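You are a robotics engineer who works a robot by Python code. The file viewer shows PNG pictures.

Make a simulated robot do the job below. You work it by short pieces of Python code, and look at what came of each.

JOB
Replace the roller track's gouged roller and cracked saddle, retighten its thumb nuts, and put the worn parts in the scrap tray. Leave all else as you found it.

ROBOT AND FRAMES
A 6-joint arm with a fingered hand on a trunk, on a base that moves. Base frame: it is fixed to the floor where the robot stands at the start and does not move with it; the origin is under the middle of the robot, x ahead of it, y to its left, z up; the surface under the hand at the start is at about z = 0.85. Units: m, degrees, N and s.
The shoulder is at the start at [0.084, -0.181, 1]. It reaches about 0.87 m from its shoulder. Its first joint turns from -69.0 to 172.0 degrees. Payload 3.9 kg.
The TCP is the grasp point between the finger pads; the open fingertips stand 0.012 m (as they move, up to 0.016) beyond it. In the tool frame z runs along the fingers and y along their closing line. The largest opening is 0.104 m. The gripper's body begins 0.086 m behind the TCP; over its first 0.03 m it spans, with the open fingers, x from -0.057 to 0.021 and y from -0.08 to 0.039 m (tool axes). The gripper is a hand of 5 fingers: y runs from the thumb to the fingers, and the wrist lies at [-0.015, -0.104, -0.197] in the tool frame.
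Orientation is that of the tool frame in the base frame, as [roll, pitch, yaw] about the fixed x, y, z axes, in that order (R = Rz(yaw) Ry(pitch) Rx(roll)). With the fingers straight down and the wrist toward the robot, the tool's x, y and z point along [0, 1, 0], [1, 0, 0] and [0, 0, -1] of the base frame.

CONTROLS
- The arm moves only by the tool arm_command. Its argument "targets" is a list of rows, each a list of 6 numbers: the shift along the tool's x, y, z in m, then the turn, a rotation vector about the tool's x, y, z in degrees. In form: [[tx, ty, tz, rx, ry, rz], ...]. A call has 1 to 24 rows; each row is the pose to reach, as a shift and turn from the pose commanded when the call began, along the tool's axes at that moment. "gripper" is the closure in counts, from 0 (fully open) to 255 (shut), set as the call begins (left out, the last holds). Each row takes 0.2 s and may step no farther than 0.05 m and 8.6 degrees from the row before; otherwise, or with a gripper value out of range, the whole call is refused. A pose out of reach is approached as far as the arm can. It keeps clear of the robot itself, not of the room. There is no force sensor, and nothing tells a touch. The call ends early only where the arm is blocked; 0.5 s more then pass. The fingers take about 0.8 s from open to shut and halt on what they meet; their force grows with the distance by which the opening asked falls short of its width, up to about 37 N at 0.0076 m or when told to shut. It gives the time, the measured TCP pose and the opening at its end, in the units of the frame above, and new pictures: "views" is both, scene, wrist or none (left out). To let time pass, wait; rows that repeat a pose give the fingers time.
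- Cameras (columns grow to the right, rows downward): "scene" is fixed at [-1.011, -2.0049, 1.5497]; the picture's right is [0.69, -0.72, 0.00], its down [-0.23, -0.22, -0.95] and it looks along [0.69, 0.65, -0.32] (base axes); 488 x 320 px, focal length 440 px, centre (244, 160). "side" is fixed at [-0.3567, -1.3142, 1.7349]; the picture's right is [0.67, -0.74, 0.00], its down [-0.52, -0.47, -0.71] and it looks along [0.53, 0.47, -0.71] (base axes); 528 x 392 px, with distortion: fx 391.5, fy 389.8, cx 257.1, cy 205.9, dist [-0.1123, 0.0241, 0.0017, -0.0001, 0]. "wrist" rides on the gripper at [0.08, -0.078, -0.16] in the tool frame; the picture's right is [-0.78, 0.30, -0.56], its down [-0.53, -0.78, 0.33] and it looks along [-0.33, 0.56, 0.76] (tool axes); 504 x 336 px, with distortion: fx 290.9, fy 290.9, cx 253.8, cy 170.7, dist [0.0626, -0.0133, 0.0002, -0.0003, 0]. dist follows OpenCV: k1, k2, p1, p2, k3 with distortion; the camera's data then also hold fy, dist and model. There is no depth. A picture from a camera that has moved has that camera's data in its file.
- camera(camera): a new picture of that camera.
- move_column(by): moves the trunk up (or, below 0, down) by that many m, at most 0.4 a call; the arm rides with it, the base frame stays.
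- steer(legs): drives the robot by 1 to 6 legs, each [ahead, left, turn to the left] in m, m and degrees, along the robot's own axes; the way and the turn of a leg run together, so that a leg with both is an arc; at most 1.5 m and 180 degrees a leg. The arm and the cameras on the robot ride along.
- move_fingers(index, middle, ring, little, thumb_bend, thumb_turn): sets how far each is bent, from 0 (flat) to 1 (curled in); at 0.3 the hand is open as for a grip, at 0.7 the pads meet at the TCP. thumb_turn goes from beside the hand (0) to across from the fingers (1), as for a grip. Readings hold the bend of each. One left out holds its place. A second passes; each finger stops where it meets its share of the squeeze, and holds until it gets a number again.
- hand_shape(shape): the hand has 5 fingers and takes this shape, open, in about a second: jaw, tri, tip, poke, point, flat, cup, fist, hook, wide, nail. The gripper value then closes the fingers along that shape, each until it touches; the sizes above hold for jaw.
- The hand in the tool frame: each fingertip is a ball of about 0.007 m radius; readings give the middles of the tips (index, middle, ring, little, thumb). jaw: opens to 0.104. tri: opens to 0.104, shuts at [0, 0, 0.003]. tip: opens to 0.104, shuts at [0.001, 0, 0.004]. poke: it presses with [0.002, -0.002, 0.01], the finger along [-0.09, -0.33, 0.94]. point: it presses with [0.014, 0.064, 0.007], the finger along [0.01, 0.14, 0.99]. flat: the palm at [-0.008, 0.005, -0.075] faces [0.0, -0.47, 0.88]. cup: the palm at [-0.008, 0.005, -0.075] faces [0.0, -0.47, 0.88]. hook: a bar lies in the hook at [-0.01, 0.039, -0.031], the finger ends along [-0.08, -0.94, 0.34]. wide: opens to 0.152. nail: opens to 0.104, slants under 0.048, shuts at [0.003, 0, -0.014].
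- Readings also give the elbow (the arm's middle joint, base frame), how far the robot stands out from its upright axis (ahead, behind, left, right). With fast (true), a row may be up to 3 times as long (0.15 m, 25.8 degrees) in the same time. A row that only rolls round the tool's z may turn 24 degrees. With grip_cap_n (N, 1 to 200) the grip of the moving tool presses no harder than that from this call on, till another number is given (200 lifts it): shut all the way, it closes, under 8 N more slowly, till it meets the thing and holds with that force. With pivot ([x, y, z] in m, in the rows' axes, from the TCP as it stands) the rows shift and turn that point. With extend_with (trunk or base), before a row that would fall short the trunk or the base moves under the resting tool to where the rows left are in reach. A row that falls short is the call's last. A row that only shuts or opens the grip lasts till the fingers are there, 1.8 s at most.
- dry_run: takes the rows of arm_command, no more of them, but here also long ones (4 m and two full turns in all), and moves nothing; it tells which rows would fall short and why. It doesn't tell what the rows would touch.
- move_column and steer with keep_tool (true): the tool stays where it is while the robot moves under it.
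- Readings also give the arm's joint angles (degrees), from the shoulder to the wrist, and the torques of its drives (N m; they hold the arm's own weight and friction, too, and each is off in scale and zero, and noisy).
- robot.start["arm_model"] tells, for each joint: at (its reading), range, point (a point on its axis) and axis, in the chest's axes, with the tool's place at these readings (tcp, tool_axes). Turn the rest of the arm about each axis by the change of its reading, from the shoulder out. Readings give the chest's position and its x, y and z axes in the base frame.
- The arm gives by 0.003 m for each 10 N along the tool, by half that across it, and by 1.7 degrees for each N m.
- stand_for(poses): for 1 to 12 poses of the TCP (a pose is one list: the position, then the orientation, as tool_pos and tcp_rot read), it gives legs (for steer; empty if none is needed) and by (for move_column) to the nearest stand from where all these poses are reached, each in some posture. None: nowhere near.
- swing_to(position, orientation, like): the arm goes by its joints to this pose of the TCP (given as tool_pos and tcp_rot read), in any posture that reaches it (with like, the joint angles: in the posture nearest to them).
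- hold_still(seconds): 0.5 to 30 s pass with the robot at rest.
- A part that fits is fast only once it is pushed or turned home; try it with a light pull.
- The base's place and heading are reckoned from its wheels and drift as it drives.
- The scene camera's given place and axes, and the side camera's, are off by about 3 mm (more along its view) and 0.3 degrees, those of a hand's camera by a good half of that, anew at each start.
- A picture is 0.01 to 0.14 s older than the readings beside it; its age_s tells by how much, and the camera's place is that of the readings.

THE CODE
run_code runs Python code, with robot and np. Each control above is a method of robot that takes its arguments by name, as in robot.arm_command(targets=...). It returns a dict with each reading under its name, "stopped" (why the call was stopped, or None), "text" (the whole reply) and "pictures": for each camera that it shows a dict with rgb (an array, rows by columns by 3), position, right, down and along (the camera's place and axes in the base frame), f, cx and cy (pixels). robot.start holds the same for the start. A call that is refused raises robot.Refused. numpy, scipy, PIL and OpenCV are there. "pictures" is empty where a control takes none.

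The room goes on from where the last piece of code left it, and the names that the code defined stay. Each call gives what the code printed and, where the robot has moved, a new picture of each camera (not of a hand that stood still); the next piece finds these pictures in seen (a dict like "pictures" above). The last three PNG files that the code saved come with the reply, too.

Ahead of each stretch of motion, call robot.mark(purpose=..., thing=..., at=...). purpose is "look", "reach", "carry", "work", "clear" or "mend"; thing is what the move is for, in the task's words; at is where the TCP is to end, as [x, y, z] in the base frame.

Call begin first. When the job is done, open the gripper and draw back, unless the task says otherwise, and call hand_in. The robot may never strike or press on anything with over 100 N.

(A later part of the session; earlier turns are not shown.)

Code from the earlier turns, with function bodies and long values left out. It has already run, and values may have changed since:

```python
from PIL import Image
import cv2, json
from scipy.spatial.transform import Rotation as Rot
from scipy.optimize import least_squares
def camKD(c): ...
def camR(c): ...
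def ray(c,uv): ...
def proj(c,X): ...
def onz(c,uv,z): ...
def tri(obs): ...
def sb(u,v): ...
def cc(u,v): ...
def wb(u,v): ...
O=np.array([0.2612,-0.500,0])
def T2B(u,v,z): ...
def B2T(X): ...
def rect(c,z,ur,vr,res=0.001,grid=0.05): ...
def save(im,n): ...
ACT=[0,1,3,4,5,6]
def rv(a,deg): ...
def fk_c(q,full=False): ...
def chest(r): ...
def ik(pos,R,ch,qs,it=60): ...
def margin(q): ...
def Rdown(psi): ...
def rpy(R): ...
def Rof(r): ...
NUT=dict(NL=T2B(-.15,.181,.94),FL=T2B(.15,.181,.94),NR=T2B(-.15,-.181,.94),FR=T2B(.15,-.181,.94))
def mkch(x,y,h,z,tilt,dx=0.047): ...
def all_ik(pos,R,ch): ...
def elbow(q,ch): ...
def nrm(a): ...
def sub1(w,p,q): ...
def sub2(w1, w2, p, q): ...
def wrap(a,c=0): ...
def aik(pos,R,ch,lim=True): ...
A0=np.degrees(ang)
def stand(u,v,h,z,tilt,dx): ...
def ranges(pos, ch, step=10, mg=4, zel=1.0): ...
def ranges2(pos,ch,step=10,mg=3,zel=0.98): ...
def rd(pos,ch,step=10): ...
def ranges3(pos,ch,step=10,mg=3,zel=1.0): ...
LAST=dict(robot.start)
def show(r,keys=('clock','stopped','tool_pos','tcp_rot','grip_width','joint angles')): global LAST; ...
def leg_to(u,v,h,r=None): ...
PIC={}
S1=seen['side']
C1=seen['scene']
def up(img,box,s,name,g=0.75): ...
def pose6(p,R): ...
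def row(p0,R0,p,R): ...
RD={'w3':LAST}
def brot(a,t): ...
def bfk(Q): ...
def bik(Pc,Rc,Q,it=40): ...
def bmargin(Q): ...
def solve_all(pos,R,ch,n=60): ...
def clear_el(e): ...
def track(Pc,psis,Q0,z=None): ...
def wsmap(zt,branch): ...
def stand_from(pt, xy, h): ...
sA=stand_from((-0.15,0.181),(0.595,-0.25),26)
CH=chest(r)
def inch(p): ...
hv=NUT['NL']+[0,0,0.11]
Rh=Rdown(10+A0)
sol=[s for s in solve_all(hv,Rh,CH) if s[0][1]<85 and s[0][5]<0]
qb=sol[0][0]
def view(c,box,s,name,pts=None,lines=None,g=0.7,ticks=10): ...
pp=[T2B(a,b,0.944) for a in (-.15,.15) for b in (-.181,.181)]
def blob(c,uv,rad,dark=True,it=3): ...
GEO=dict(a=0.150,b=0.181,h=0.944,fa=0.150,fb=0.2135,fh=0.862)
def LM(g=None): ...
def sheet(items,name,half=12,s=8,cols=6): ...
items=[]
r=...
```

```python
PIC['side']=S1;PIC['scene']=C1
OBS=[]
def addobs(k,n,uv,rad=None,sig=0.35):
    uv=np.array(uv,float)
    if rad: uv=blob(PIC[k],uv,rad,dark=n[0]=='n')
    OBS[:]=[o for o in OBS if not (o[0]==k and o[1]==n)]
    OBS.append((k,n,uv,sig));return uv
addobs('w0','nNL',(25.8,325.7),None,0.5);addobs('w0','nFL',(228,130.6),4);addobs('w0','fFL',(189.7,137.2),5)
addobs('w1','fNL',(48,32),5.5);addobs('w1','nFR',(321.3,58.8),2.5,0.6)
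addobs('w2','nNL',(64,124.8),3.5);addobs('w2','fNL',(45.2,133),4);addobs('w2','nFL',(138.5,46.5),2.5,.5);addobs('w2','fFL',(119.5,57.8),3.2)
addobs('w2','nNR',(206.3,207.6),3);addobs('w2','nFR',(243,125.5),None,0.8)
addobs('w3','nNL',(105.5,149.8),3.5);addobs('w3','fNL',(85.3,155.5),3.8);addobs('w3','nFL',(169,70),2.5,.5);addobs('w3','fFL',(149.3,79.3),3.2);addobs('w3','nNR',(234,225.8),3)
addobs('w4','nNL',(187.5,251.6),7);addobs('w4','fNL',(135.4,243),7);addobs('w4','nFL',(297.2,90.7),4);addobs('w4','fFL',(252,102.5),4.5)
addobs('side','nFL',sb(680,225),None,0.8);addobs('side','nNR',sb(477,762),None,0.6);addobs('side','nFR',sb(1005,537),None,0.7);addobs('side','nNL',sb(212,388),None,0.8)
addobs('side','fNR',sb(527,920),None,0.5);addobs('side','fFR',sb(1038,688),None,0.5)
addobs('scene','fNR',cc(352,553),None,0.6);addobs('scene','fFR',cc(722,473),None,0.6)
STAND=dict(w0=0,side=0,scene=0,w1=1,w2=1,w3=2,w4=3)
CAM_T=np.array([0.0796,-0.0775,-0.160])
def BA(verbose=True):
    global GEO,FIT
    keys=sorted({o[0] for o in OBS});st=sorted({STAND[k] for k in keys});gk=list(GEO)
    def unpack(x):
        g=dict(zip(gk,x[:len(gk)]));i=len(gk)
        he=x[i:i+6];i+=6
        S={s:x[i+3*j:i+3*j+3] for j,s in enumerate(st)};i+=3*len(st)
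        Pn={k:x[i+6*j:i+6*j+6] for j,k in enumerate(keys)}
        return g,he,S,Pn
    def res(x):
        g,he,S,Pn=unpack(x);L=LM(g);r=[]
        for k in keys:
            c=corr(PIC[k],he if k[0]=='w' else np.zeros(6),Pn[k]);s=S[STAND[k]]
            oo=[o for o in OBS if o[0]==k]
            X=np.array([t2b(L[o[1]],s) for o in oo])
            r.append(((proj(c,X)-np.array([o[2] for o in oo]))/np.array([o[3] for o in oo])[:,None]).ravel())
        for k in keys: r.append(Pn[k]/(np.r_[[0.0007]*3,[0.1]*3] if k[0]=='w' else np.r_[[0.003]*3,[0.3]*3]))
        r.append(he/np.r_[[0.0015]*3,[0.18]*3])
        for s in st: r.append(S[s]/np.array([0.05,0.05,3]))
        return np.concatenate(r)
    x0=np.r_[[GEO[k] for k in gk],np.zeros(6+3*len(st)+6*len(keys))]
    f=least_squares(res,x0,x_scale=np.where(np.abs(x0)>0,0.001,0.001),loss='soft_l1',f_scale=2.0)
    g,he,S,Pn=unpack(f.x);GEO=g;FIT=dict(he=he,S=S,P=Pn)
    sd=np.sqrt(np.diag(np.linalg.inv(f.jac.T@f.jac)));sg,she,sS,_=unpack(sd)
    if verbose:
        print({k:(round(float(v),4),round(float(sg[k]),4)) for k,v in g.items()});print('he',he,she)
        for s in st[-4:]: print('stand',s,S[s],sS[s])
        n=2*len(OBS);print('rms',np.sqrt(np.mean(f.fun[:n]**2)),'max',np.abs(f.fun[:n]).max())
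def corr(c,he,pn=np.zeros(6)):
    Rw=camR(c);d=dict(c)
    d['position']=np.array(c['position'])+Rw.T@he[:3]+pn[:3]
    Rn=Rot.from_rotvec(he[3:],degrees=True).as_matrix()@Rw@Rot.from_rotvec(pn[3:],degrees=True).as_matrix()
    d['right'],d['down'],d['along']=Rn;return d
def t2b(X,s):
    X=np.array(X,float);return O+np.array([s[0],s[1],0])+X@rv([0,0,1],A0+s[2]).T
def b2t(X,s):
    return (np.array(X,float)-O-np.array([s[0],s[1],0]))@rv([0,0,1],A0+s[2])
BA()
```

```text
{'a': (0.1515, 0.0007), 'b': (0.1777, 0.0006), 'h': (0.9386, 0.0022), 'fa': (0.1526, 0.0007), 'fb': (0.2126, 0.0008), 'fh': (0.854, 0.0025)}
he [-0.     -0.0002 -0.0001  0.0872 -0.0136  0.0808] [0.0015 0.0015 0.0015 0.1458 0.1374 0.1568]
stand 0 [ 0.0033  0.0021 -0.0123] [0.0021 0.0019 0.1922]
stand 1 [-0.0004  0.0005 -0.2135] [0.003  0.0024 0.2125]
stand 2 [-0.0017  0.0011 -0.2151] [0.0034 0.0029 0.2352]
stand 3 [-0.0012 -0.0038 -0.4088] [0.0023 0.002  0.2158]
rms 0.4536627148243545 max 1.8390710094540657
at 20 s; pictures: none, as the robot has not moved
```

```python
CUR=3
def SS(): return FIT['S'][CUR]
def TB(u,v,z): return t2b([u,v,z],SS())
def RT(psi): return Rdown(psi+A0+SS()[2])
CMD=[hv.copy(),Rh.copy()]
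def mkrows(wps,vmax=0.04,wmax=8.0,ease=True,nmin=1):
    # smooth polyline through way points from the commanded pose
    ps=[CMD[0]]+[np.array(w[0],float) for w in wps];Rs=[CMD[1]]+[w[1] for w in wps]
    c=[0]
    for i in range(1,len(ps)):
        dr=Rot.from_matrix(Rs[i-1].T@Rs[i]).magnitude()*57.2958
        c.append(c[-1]+max(np.linalg.norm(ps[i]-ps[i-1])/vmax,dr/wmax,1e-6))
    L=c[-1];n=max(int(np.ceil(L+(1 if ease else 0)-1e-6)),nmin)
    w=np.ones(n)
    if ease and n>=3: w[0]=w[-1]=0.5
    s=np.cumsum(w)/w.sum()*L;out=[]
    for t in s:
        i=min(max(np.searchsorted(c,t-1e-9),1),len(c)-1);f=(t-c[i-1])/(c[i]-c[i-1])
        out.append((ps[i-1]+(ps[i]-ps[i-1])*f,Rs[i-1]@Rot.from_rotvec(f*Rot.from_matrix(Rs[i-1].T@Rs[i]).as_rotvec()).as_matrix()))
    return out
def check(poses,q=None,ch=None):
    q=np.array(LAST['joint angles']) if q is None else q;ch=ch or chest(LAST);worst=99;el=-1;emax=0
    for p,R in poses:
        Q,e,pts=bik((ch[1].T@(p-ch[0]))[None],(ch[1].T@R)[None],q[None]);q=Q[0];emax=max(emax,e[0])
        worst=min(worst,margin(q),q[3]-22);E=pts[0,2];el=max(el,E[1]-np.interp(E[0],[0.16,0.22,0.28,0.34],[-0.138,-0.118,-0.09,-0.05]))
    return dict(margin=round(float(worst),1),elbow=round(float(el),3),err=round(float(emax),4),q=np.round(q[ACT]).tolist())
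def send(poses,grip=None,cap=None,quiet=False,**kw):
    global LAST
    for i in range(0,len(poses),24):
        ch=poses[i:i+24]
        a=dict(targets=[row(CMD[0],CMD[1],p,R) for p,R in ch],**kw)
        if grip is not None and i==0:a['gripper']=int(grip)
        if cap is not None and i==0:a['grip_cap_n']=cap
        r=robot.arm_command(**a);LAST=r
        CMD[0],CMD[1]=ch[-1][0].copy(),ch[-1][1].copy()
        dp=np.array(r['tool_pos'])-CMD[0];dr=Rot.from_matrix(Rof(r)@CMD[1].T).as_rotvec(degrees=True)
        if not quiet or r['stopped']: print('t',r['clock'],'stop',r['stopped'],'dp mm',np.round(dp*1e3,1),'dr',np.round(dr,1),'w',r['grip_width'],'at',b2t(r['tool_pos'],SS()))
        if r['stopped'] or np.linalg.norm(dp)>0.012:
            print(r['text']);raise RuntimeError('stopped')
    return r
def go(wps,grip=None,cap=None,vmax=0.04,wmax=8.0,nmin=1,quiet=False,**kw):
    poses=mkrows(wps,vmax,wmax,nmin=nmin);c=check(poses)
    if c['margin']<1 or c['err']>0.002 or c['elbow']>0.012: raise RuntimeError('plan '+str(c))
    return send(poses,grip,cap,quiet,**kw)
def snap(k):
    PIC[k]=robot.camera(camera='wrist')['pictures']['wrist'];RD[k]=LAST;STAND[k]=CUR;return PIC[k]
def cam(k):
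    c=PIC[k] if isinstance(k,str) else k
    return corr(c,FIT['he'],FIT['P'].get(k,np.zeros(6)) if isinstance(k,str) else np.zeros(6))
def gcount(w): return int(round(255*(1-w/0.103)))
a,b,h=GEO['a'],GEO['b'],GEO['h']
for lo,hi in ((-75,115),(-70,110),(-60,100)):
    print(lo,hi,check([(TB(-a,b,h-0.008),RT(p)) for p in list(range(10,lo-1,-5))+list(range(lo,hi+1,5))]))
print(robot.dry_run(targets=[row(*CMD,TB(-a,b,h-0.008),RT(p)) for p in (0,-30,-50,-70,-30,10,50,90,110)])['text'])
go([(TB(-a,b,h+0.03),RT(-70))],grip=gcount(0.055),wmax=8.5)
snap('w5');print(LAST['fingertips'])
```

```text
-75 115 {'margin': 15.1, 'elbow': -0.023, 'err': 0.0, 'q': [52.0, 13.0, 41.0, 45.0, -98.0, -95.0]}
-70 110 {'margin': 15.1, 'elbow': -0.023, 'err': 0.0, 'q': [48.0, 14.0, 48.0, 47.0, -98.0, -89.0]}
-60 100 {'margin': 15.1, 'elbow': -0.023, 'err': 0.0, 'q': [42.0, 15.0, 58.0, 48.0, -94.0, -77.0]}
every row is in reach
fingertips at the last pose, as now bent (base frame): [[0.148, -0.235, 0.928], [0.165, -0.233, 0.927], [0.186, -0.297, 0.986], [0.197, -0.297, 0.993], [0.166, -0.352, 0.929]]
t 22.1 stop None dp mm [ 0.6 -0.4  0.6] dr [ 0.1 -0.1 -0.3] w 0.0535 at [-0.1509  0.1774  0.9692]
[[0.0087, 0.034, 0.004], [-0.009, 0.0356, 0.0038], [-0.0255, -0.0071, -0.0552], [-0.0361, -0.0074, -0.0617], [0.0004, -0.0343, 0.0039]]
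at 22 s; pictures: scene, wrist, side
```

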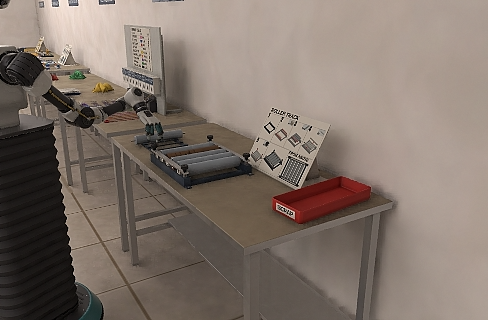

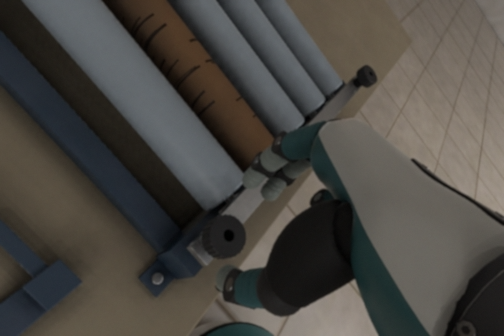

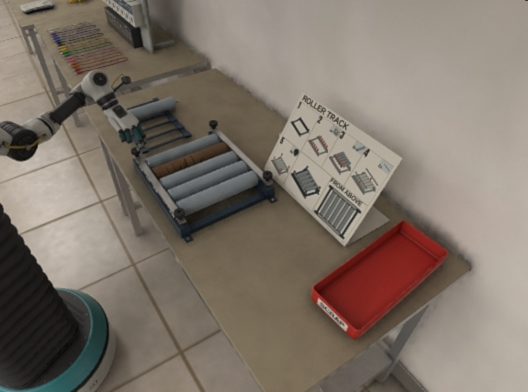

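```python
def autoobs(k,names,rads=None):
    L=LM();c=cam(k);it=[]
    for n in names:
        X=t2b(L[n],FIT['S'].get(STAND[k],SS()));uv=proj(c,X)[0];d=(X-c['position'])@c['along']
        rad=(0.0068 if n[0]=='n' else 0.0078)*291/d
        u2=addobs(k,n,uv,rad);it.append((PIC[k],u2,k+n));print(n,uv,u2)
    return it
it=autoobs('w5',['nNL','fNL','nNR'])
BA()
def circ(u,v,z,r,n=48): 
    t=np.linspace(0,2*np.pi,n+1);return t2b(np.c_[u+r*np.cos(t),v+r*np.sin(t),np.full(n+1,z)],SS())
def seg(*pts): return t2b(np.array(pts,float),SS())
a,b,h=GEO['a'],GEO['b'],GEO['h']
view(cam('w5'),(135,170,285,305),8,'a.png',lines=[circ(-a,b,h,0.015),circ(-a,b,h-0.012,0.015)])
view(cam('w5'),(300,50,390,140),10,'b.png',lines=[circ(-a,-b,h,0.015),circ(-a,-b,h-0.012,0.015)])
```

```text
nNL [225.9815 234.0492] [228.4477 235.0568]
fNL [155.2136 279.1003] [157.5871 280.9636]
nNR [370.1034  70.7597] [370.5918  73.2493]
{'a': (0.1518, 0.0006), 'b': (0.1777, 0.0005), 'h': (0.9383, 0.0021), 'fa': (0.153, 0.0006), 'fb': (0.2129, 0.0007), 'fh': (0.8537, 0.0024)}
he [-0.0009  0.0008 -0.0011  0.0007 -0.0144  0.0225] [0.0012 0.001  0.0013 0.1275 0.1243 0.1485]
stand 0 [ 0.0025  0.003  -0.0043] [0.0015 0.0013 0.1887]
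stand 1 [-0.0003  0.0015 -0.2365] [0.0021 0.0019 0.2084]
stand 2 [-0.0015  0.0023 -0.2294] [0.0026 0.0024 0.2315]
stand 3 [-0.0029 -0.0035 -0.5156] [0.0013 0.0011 0.1902]
rms 0.5100515042287671 max 1.8159571338629072
at 22 s; pictures: a.png, b.png
```

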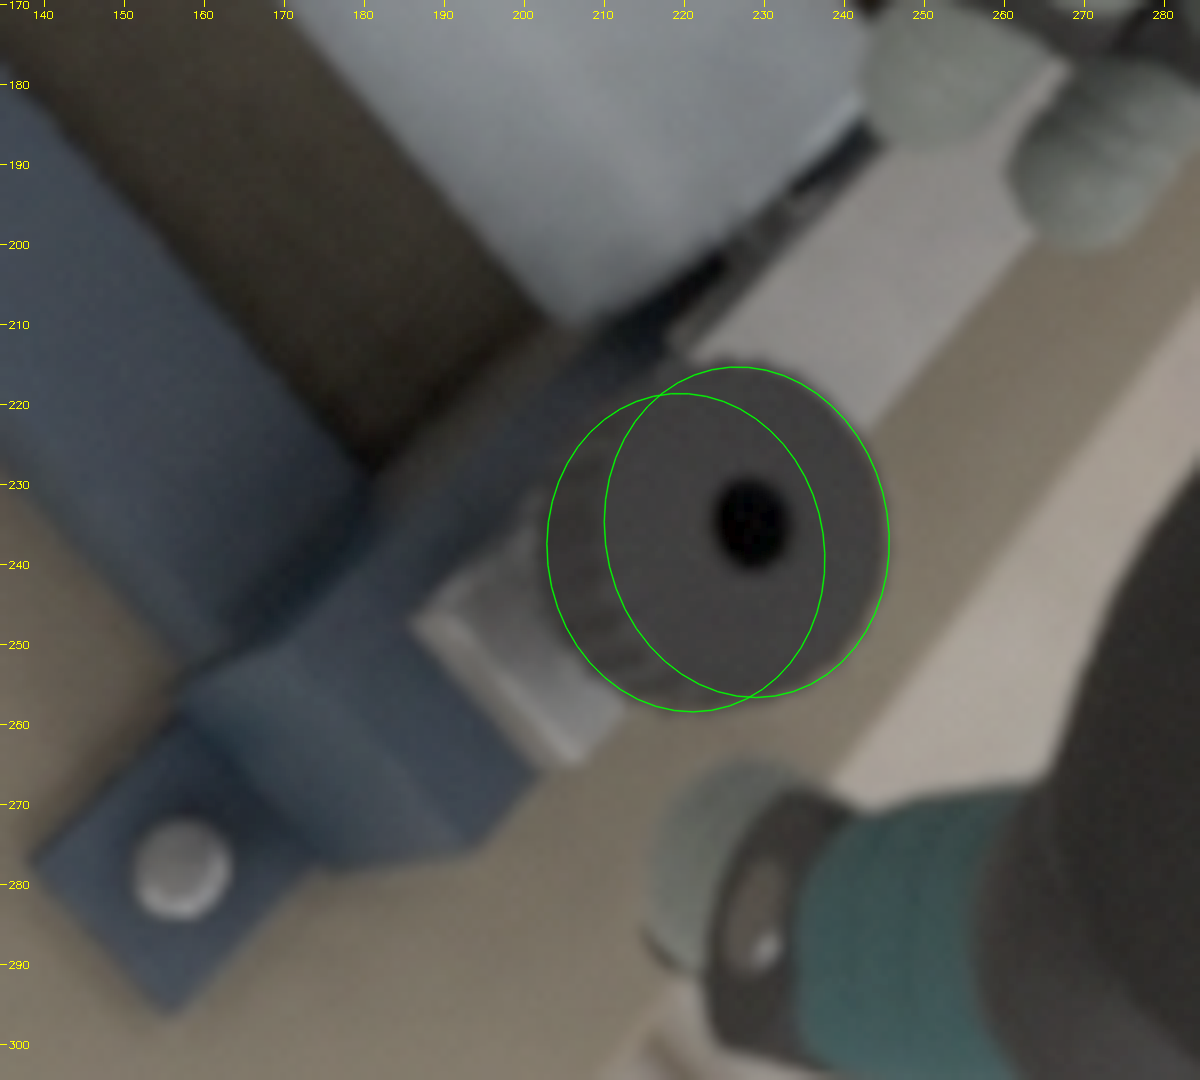

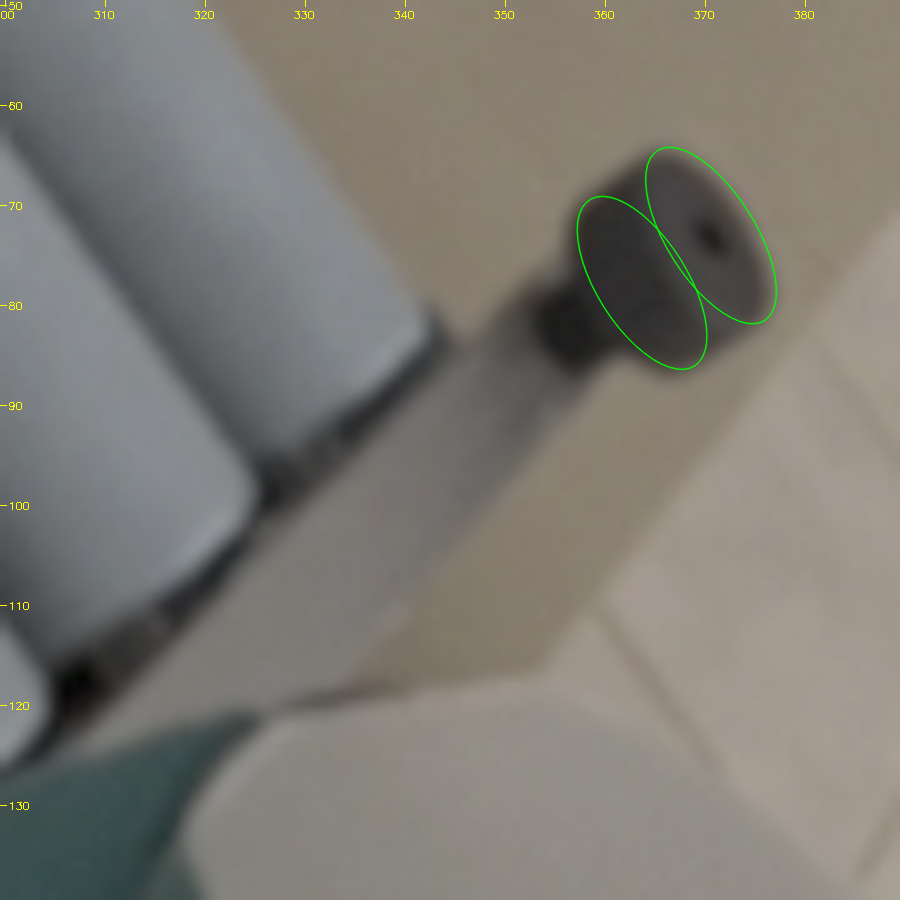

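```python
addobs('w5','fNL',(157.3,278.0));addobs('w4','fNL',(135.6,243.1));BA()
a,b,h=GEO['a'],GEO['b'],GEO['h']
def triT(obs):
    f=least_squares(lambda X:np.concatenate([proj(cam(k),t2b(X,FIT['S'][STAND[k]]))[0]-uv for k,uv in obs]),[0,0,0.9]);return np.round(f.x,4),np.round(f.fun,1)
def onzT(k,uv,z): return b2t(onz(cam(k),uv,z),FIT['S'][STAND[k]])
print(triT([('w4',(171,236.5)),('w5',(190,245.5))]),triT([('w4',(158,253.5)),('w5',(208.5,262.5))]))
print('rail corners',triT([('w4',(163,235)),('w5',(170.5,250))]),triT([('w4',(143,258)),('w5',(194,275.5))]))
print('foot corners',triT([('w4',(135.5,230.3)),('w5',(138,277))]),triT([('w4',(121,247)),('w5',(155.5,296.5))]))
M=dict(bt=0.912,th=0.006,bw=0.010,bl=0.194,rz=0.898,rr=0.025,rl=0.135,pitch=0.060,rt=0.885,rw=0.015,rll=0.200)
def box(u0,u1,v0,v1,z0,z1):
    L=[[(u0,v0,z),(u1,v0,z),(u1,v1,z),(u0,v1,z),(u0,v0,z)] for z in (z0,z1)]
    L+=[[(u,v,z0),(u,v,z1)] for u in (u0,u1) for v in (v0,v1)]
    return [dense(l) for l in L]
def dense(l,n=8):
    l=np.array(l,float);return np.concatenate([np.linspace(l[i],l[i+1],n) for i in range(len(l)-1)])
def cylu(u0,u1,v,z,r,eye):
    t=np.linspace(0,2*np.pi,41)
    L=[np.c_[np.full(41,u),v+r*np.cos(t),z+r*np.sin(t)] for u in (u0,u1)]
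    d=np.array([eye[1]-v,eye[2]-z]);al=np.arctan2(d[1],d[0]);be=np.arccos(r/np.linalg.norm(d))
    for s in (1,-1): L.append(dense([(u,v+r*np.cos(al+s*be),z+r*np.sin(al+s*be)) for u in (u0,u1)],20))
    return L
def wire(k,parts=('bar','rol','rail')):
    s=FIT['S'][STAND[k]];eye=b2t(cam(k)['position'],s);L=[];a=GEO['a']
    for su in (-1,1):
        if 'bar' in parts: L+=box(su*a-M['bw'],su*a+M['bw'],-M['bl'],M['bl'],M['bt']-M['th'],M['bt'])
        if 'rail' in parts: L+=box(su*a-M['rw'],su*a+M['rw'],-M['rll'],M['rll'],0.85,M['rt'])
    if 'rol' in parts:
        for i in range(-2,3): L+=cylu(-M['rl'],M['rl'],i*M['pitch'],M['rz'],M['rr'],eye)
    return [t2b(l,s) for l in L]
view(cam('w5'),(100,0,390,305),4,'a.png',lines=wire('w5'))
view(cam('w1'),(30,0,330,200),5,'b.png',lines=wire('w1'))
view(cam('w0'),(0,110,330,336),4,'c.png',lines=wire('w0'))
```

```text
{'a': (0.1523, 0.0006), 'b': (0.1781, 0.0005), 'h': (0.9371, 0.0021), 'fa': (0.1525, 0.0006), 'fb': (0.2126, 0.0007), 'fh': (0.8526, 0.0024)}
he [-0.0012  0.0003 -0.0013  0.1141 -0.0426  0.1067] [0.0012 0.001  0.0014 0.1311 0.126  0.1546]
stand 0 [0.0025 0.0024 0.0172] [0.0015 0.0013 0.1925]
stand 1 [-0.0009  0.0016 -0.1844] [0.0021 0.0019 0.215 ]
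stand 2 [-0.0017  0.0016 -0.1597] [0.0026 0.0024 0.2359]
stand 3 [-0.0024 -0.0045 -0.4721] [0.0014 0.0012 0.2016]
rms 0.484799917558616 max 1.8901759025477207
(array([-0.142 ,  0.1948,  0.9111]), array([ 0.1,  0. , -0. ,  0.1])) (array([-0.1621,  0.1936,  0.9113]), array([ 1.5,  0.5, -0.5,  1.1]))
rail corners (array([-0.1376,  0.199 ,  0.8853]), array([-0.5, -0.2,  0.2, -0.4])) (array([-0.1674,  0.199 ,  0.8844]), array([ 0.8,  0.3, -0.3,  0.6]))
foot corners (array([-0.1403,  0.2217,  0.8473]), array([-0.4, -0.2,  0.1, -0.2])) (array([-0.1635,  0.2218,  0.847 ]), array([-0.5, -0.3,  0.2, -0.4]))
at 22 s; pictures: a.png, b.png, c.png
```

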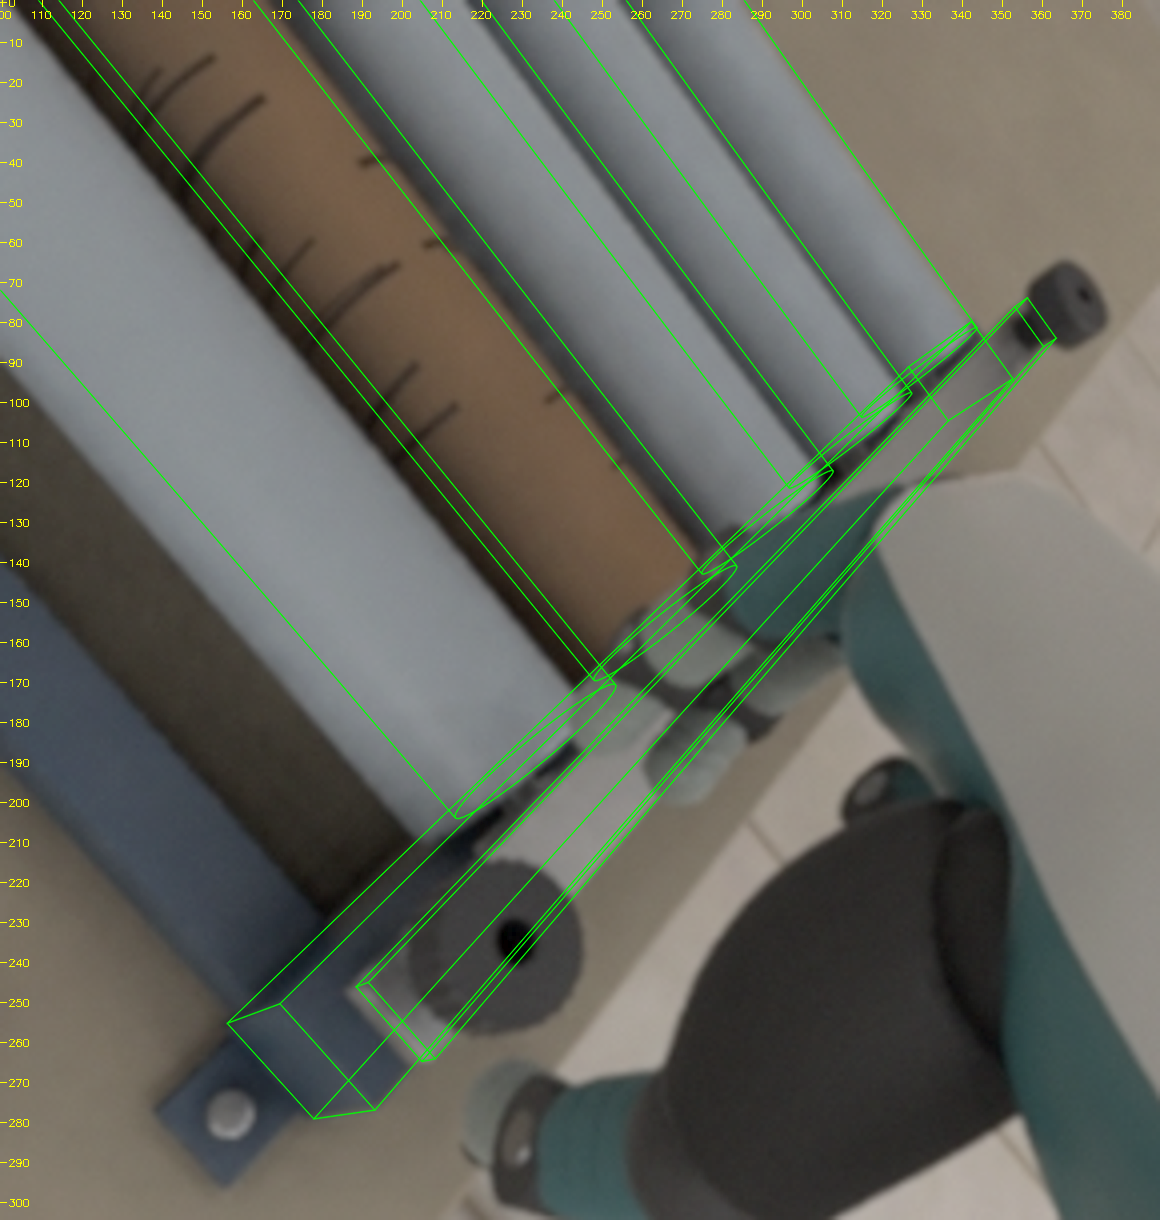

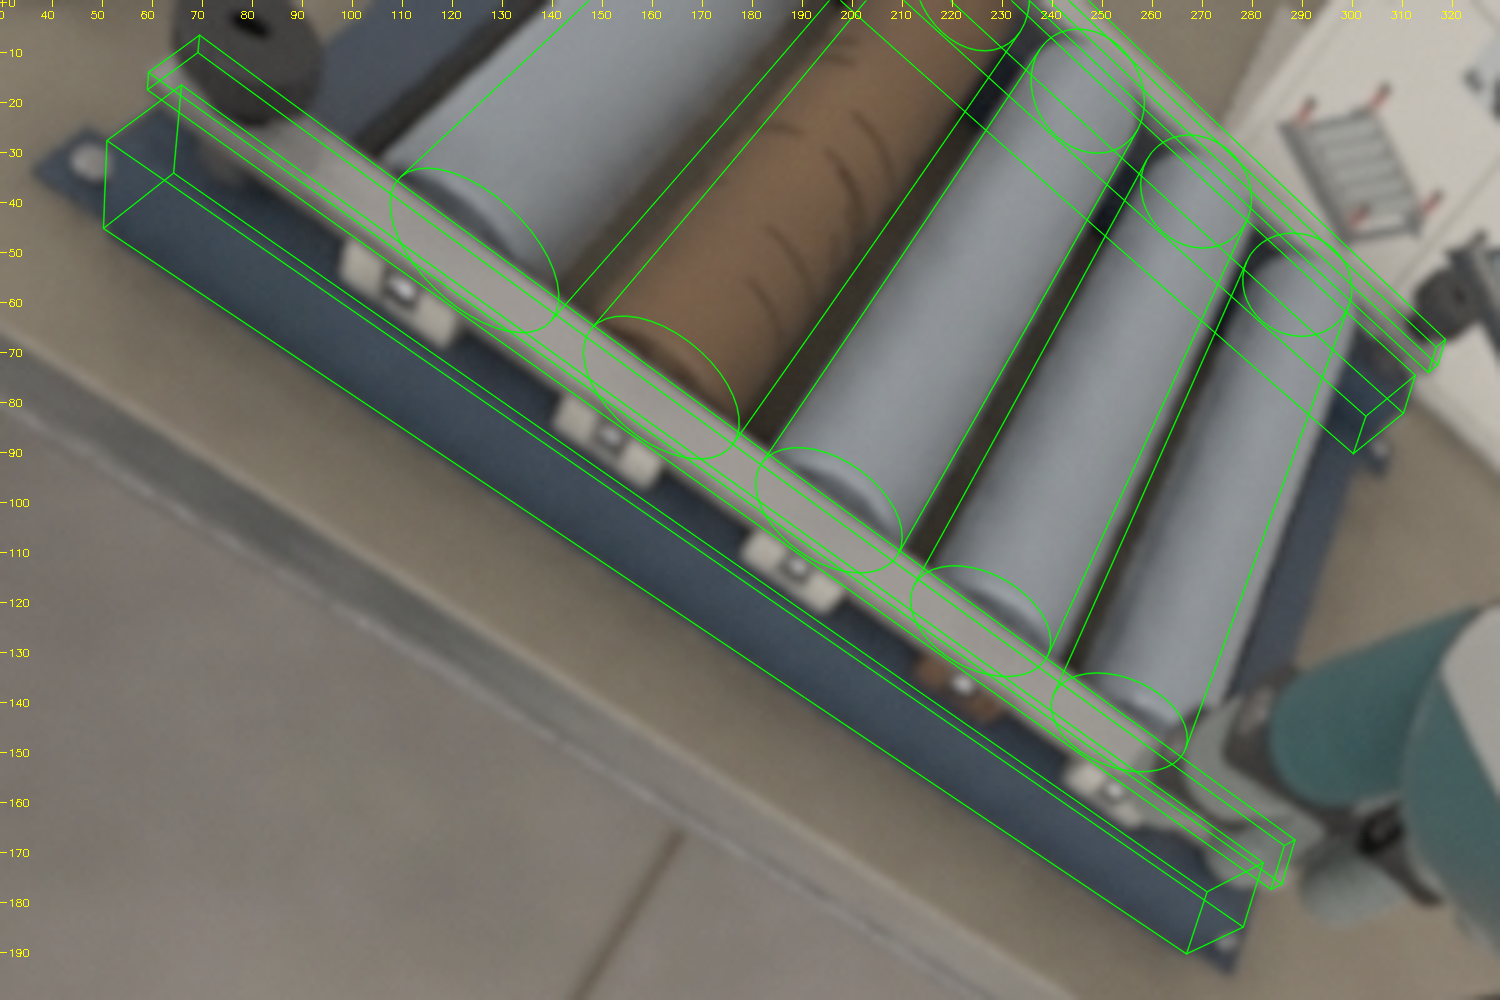

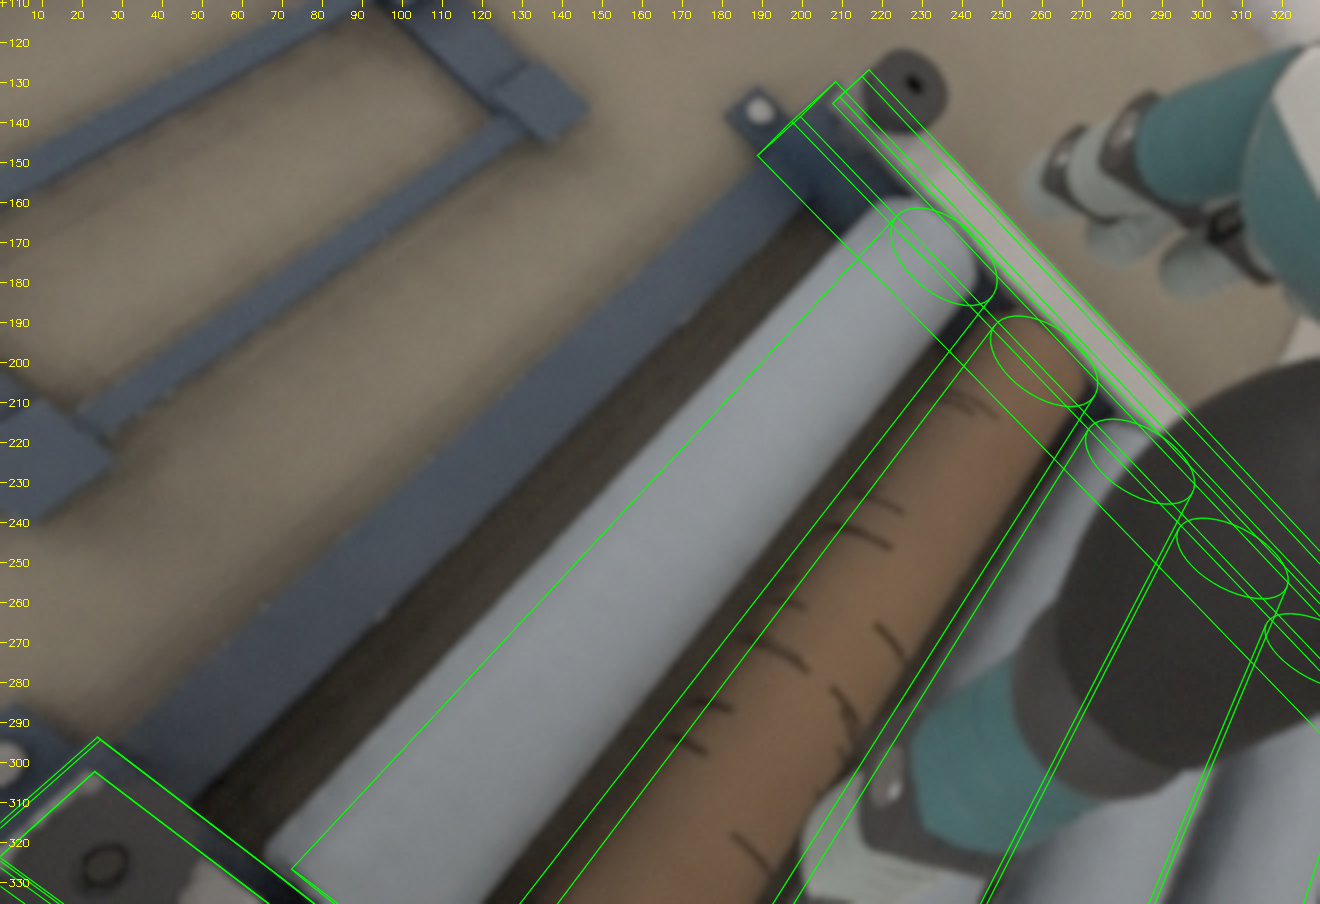

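```python
a,b,h=GEO['a'],GEO['b'],GEO['h']
robot.mark(purpose='reach',thing='near left thumb nut',at=list(TB(-a,b,h-0.004)))
go([(TB(-a,b,h-0.004),RT(-70))],grip=gcount(0.048),vmax=0.015)
snap('w6')
def hold(grip,cap=None,n=1,quiet=False): return send([(CMD[0].copy(),CMD[1].copy())]*n,grip,cap,quiet)
r=hold(255,cap=30)
def tips(r=None): 
    t=np.array((r or LAST)['fingertips']);return t[[0,1,4]]
print(tips()*1e3,r['joint torques'])
snap('w7')
view(cam('w6'),(200,140,320,270),8,'a.png',lines=[circ(-a,b,h,0.015)])
view(cam('w7'),(200,140,320,270),8,'b.png',lines=[circ(-a,b,h,0.015)])
```

```text
t 23.3 stop None dp mm [-0.3  0.1 -1.4] dr [0.1 0.1 0.1] w 0.0471 at [-0.1526  0.1781  0.9317]
t 24.9 stop None dp mm [-0.6  0.2 -1.4] dr [0.1 0.1 0.1] w 0.0241 at [-0.153   0.1781  0.9317]
[[  9.4  15.3   4.4]
 [ -9.3  16.1   2.3]
 [  0.2 -22.9   3. ]] [18.53, -1.09, -0.16, 6.42, -1.5, 0.01, 0.07]
at 25 s; pictures: scene, wrist, side, a.png, b.png
```

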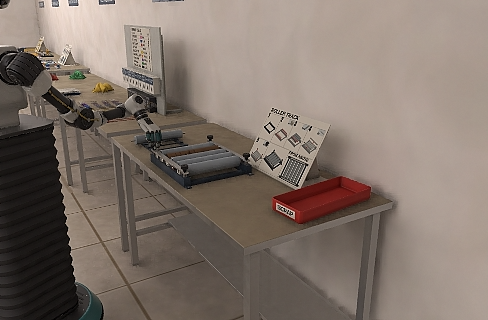

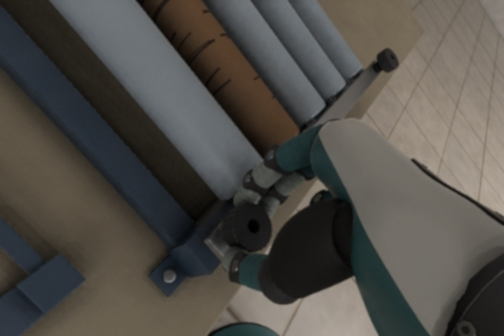

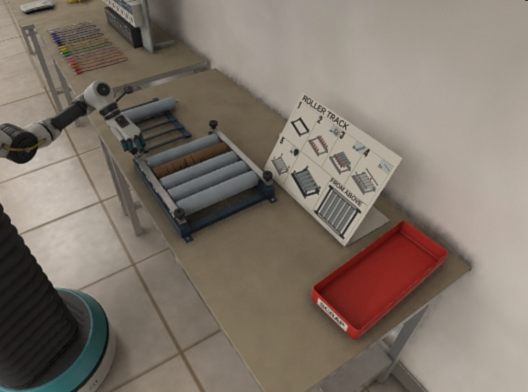

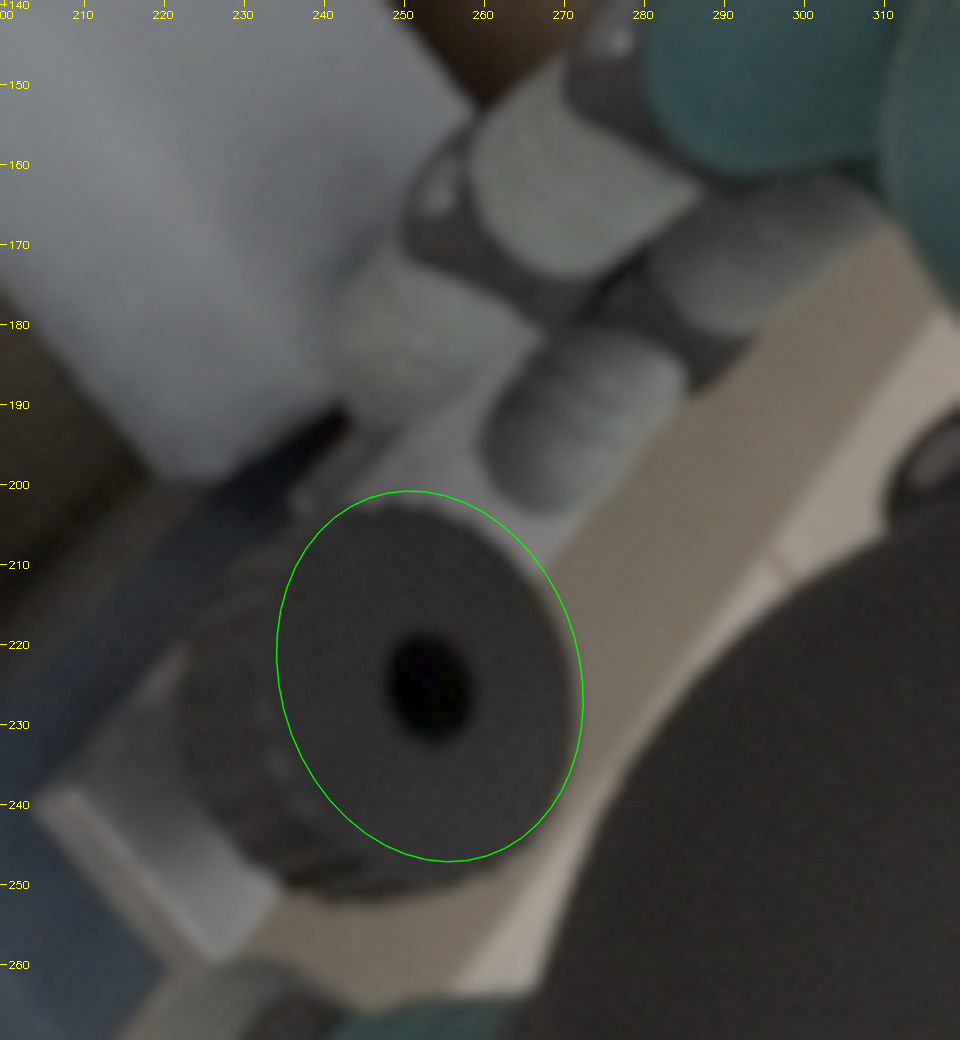

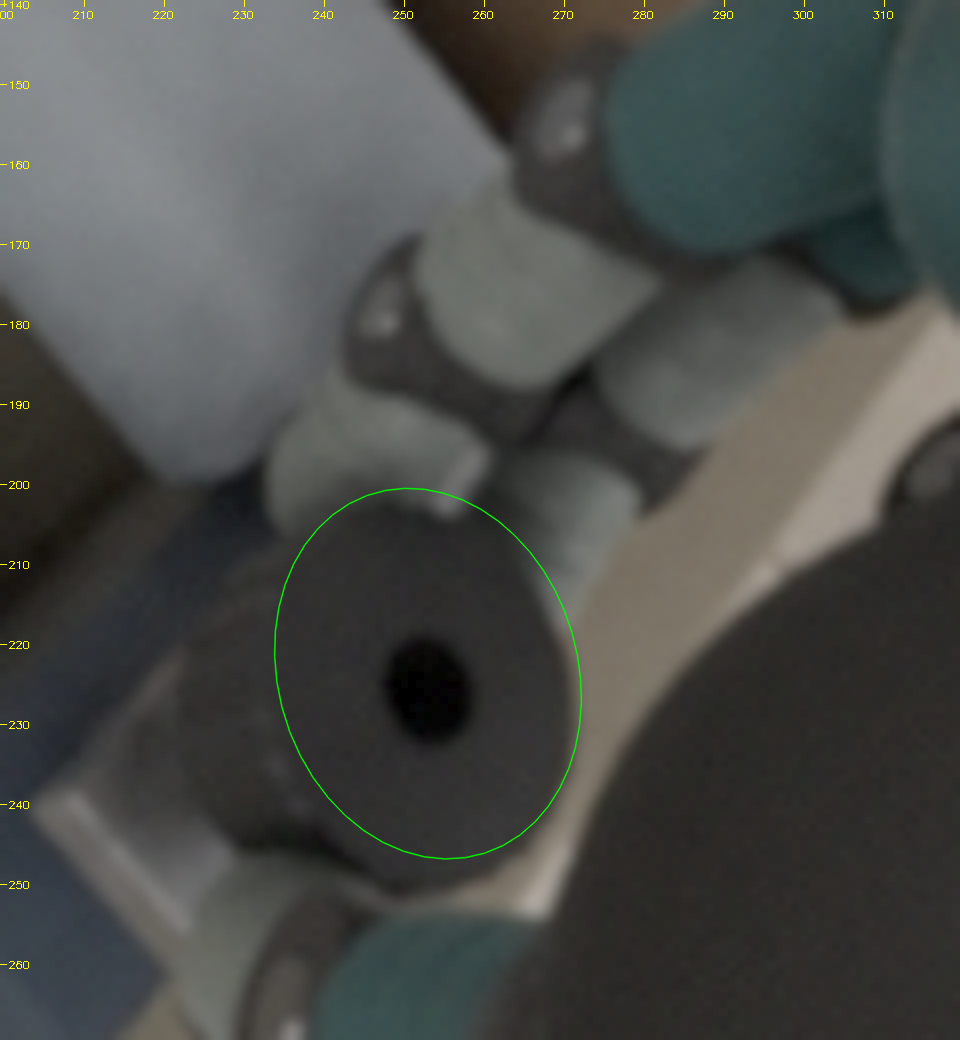

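```python
robot.mark(purpose='work',thing='near left thumb nut',at=list(CMD[0]))
off=np.array([-0.0003,-0.0014,0])
AXP=CMD[0]+CMD[1]@off
R0=CMD[1].copy()
w=np.r_[0.5,np.ones(21),0.5];ps=np.cumsum(w)/w.sum()*180
poses=[(AXP-rv([0,0,1],p)@R0@off,rv([0,0,1],p)@R0) for p in ps]
print(check(poses))
r=send(poses);print(tips()*1e3,r['joint torques'])
snap('w8')
r=hold(gcount(0.046));snap('w9')
view(cam('w8'),(200,140,320,270),8,'a.png',lines=[circ(-a,b,h,0.015)])
view(cam('w9'),(200,140,320,270),8,'b.png',lines=[circ(-a,b,h,0.015)])
for k in ('w6','w7','w8','w9'): print(k,blob(PIC[k],(253,225),9))
```

```text
{'margin': 15.1, 'elbow': -0.022, 'err': 0.0, 'q': [47.0, 14.0, 51.0, 47.0, -98.0, -87.0]}
t 30.2 stop None dp mm [-0.8  0.3 -0.1] dr [0.3 0.  0.3] w 0.0202 at [-0.1547  0.1807  0.933 ]
[[  4.6  16.9   4.2]
 [-10.4  14.7   3.3]
 [  0.1 -21.3   2.5]] [18.01, 2.74, -0.22, 5.7, -0.01, -0.68, 0.2]
t 31.7 stop None dp mm [-1.3 -0.1 -0.2] dr [ 0.1  0.2 -0.1] w 0.0472 at [-0.1551  0.1801  0.9329]
w6 [253.1462 225.5359]
w7 [253.0425 225.9036]
w8 [255.4949 225.3283]
w9 [256.2508 225.3377]
at 32 s; pictures: scene, wrist, side, a.png, b.png
```

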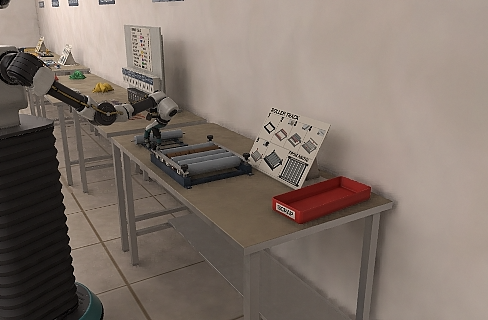

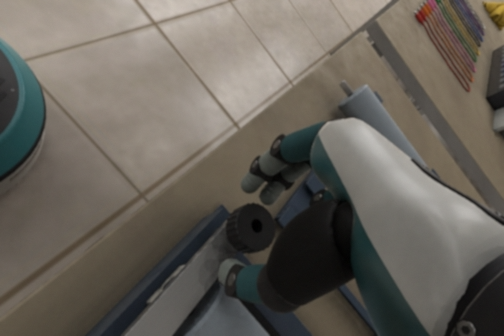

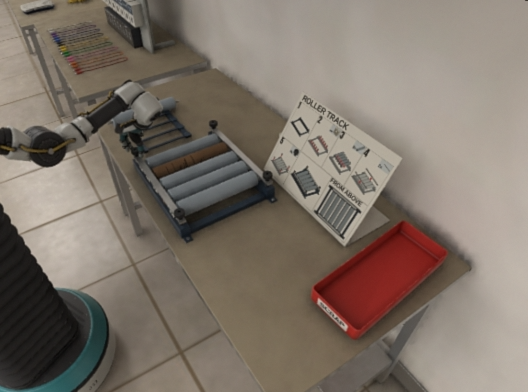

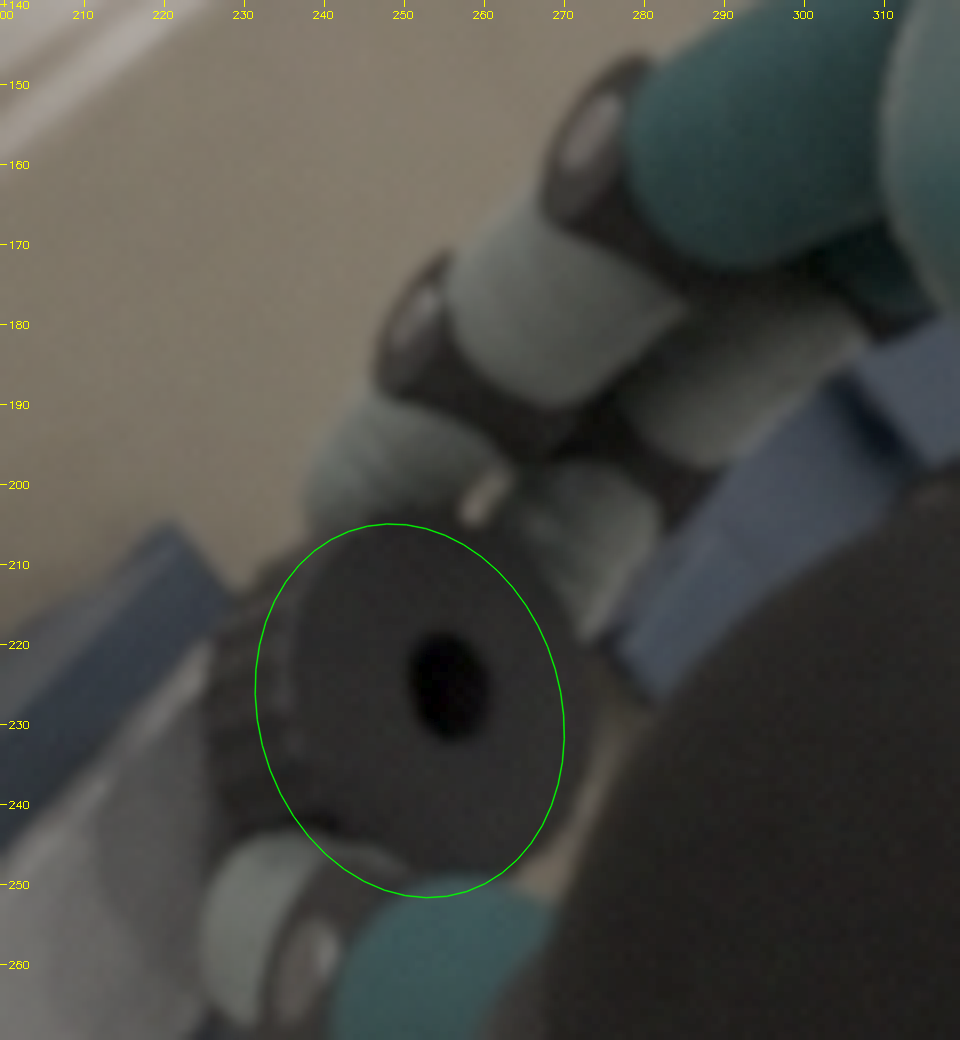

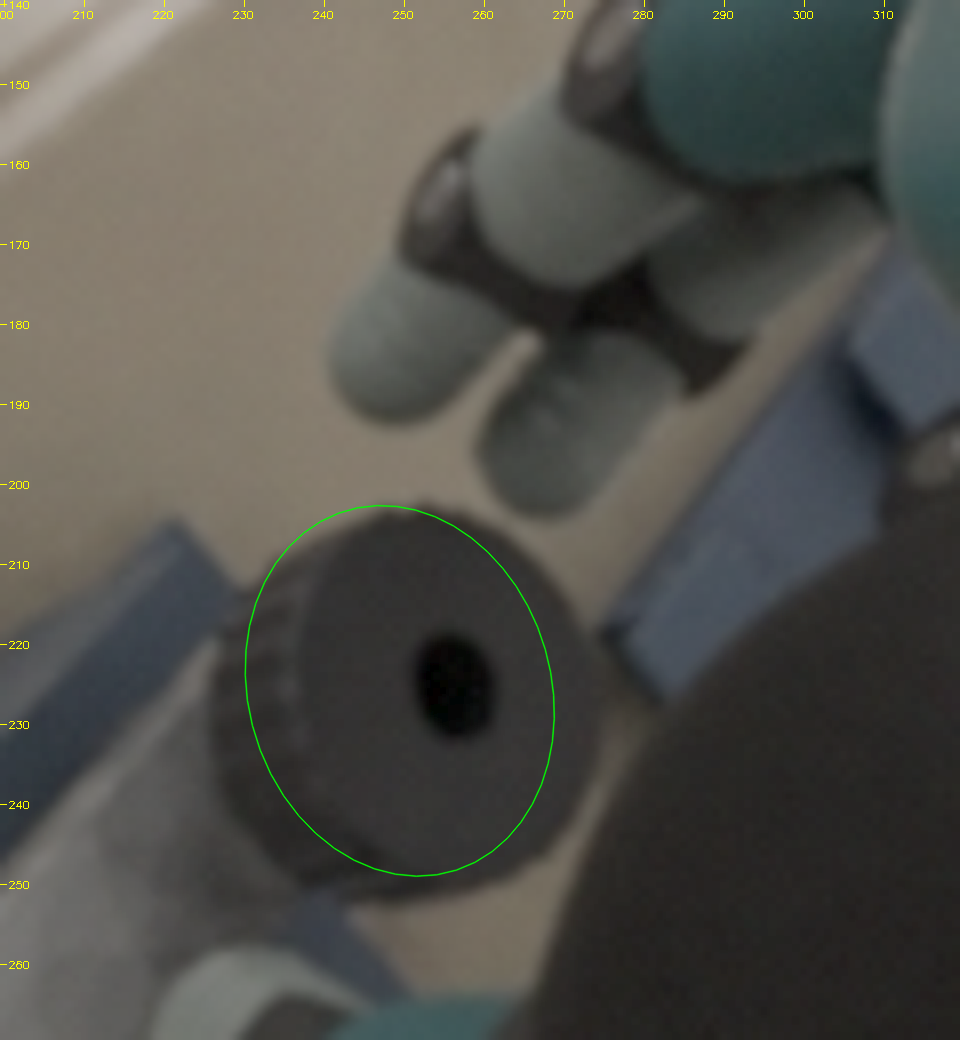

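```python
def rollrows(p,Rs,tot,step):
    n=int(np.ceil(abs(tot)/step))+1;w=np.ones(n);w[0]=w[-1]=0.5
    return [(p.copy(),rv([0,0,1],x)@Rs) for x in np.cumsum(w)/w.sum()*tot]
P1=AXP.copy();R1=rv([0,0,1],-6)@CMD[1]
r=send([(P1,R1)]+rollrows(P1,R1,-174,20))
snap('w10')
for k in ('w6','w10'): print(k,blob(PIC[k],(253,225),9),blob(PIC[k],(170,276),7,False),blob(PIC[k],(391,57),3))
def camrel(c,r): return (c['position']-np.array(r['tool_pos']))@Rof(r)
print([np.round(camrel(PIC[k],RD[k])*1e3,1) for k in ('w5','w6','w7','w8','w9','w10')])
c=cam('w10');X=TB(-a,b,h)
for i in range(3): print(proj(c,X+CMD[1][:,i]*0.001)-proj(c,X))
im=np.hstack([view(cam(k),(190,170,290,270),7,None) for k in ('w6','w10')]);save(im,'a.png')
```

```text
t 34.4 stop None dp mm [ 0.7 -1.6  1. ] dr [-0.1 -0.  -0.2] w 0.0472 at [-0.152   0.178   0.9341]
w6 [253.1462 225.5359] [169.7563 278.5387] [392.0208  56.895 ]
w10 [253.7498 223.8069] [170.3134 277.6932] [390.9333  56.5065]
[array([  80. ,  -77.4, -159.3]), array([  81.1,  -77.3, -160.6]), array([  81.2,  -77.3, -160.6]), array([  79.5,  -77.7, -160.6]), array([  78. ,  -78.4, -161.7]), array([  79.5,  -78.4, -159.3])]
[[-1.1915 -0.7313]]
[[ 0.4548 -1.3417]]
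[[-0.8461  0.3024]]
at 34 s; pictures: scene, wrist, side, a.png
```

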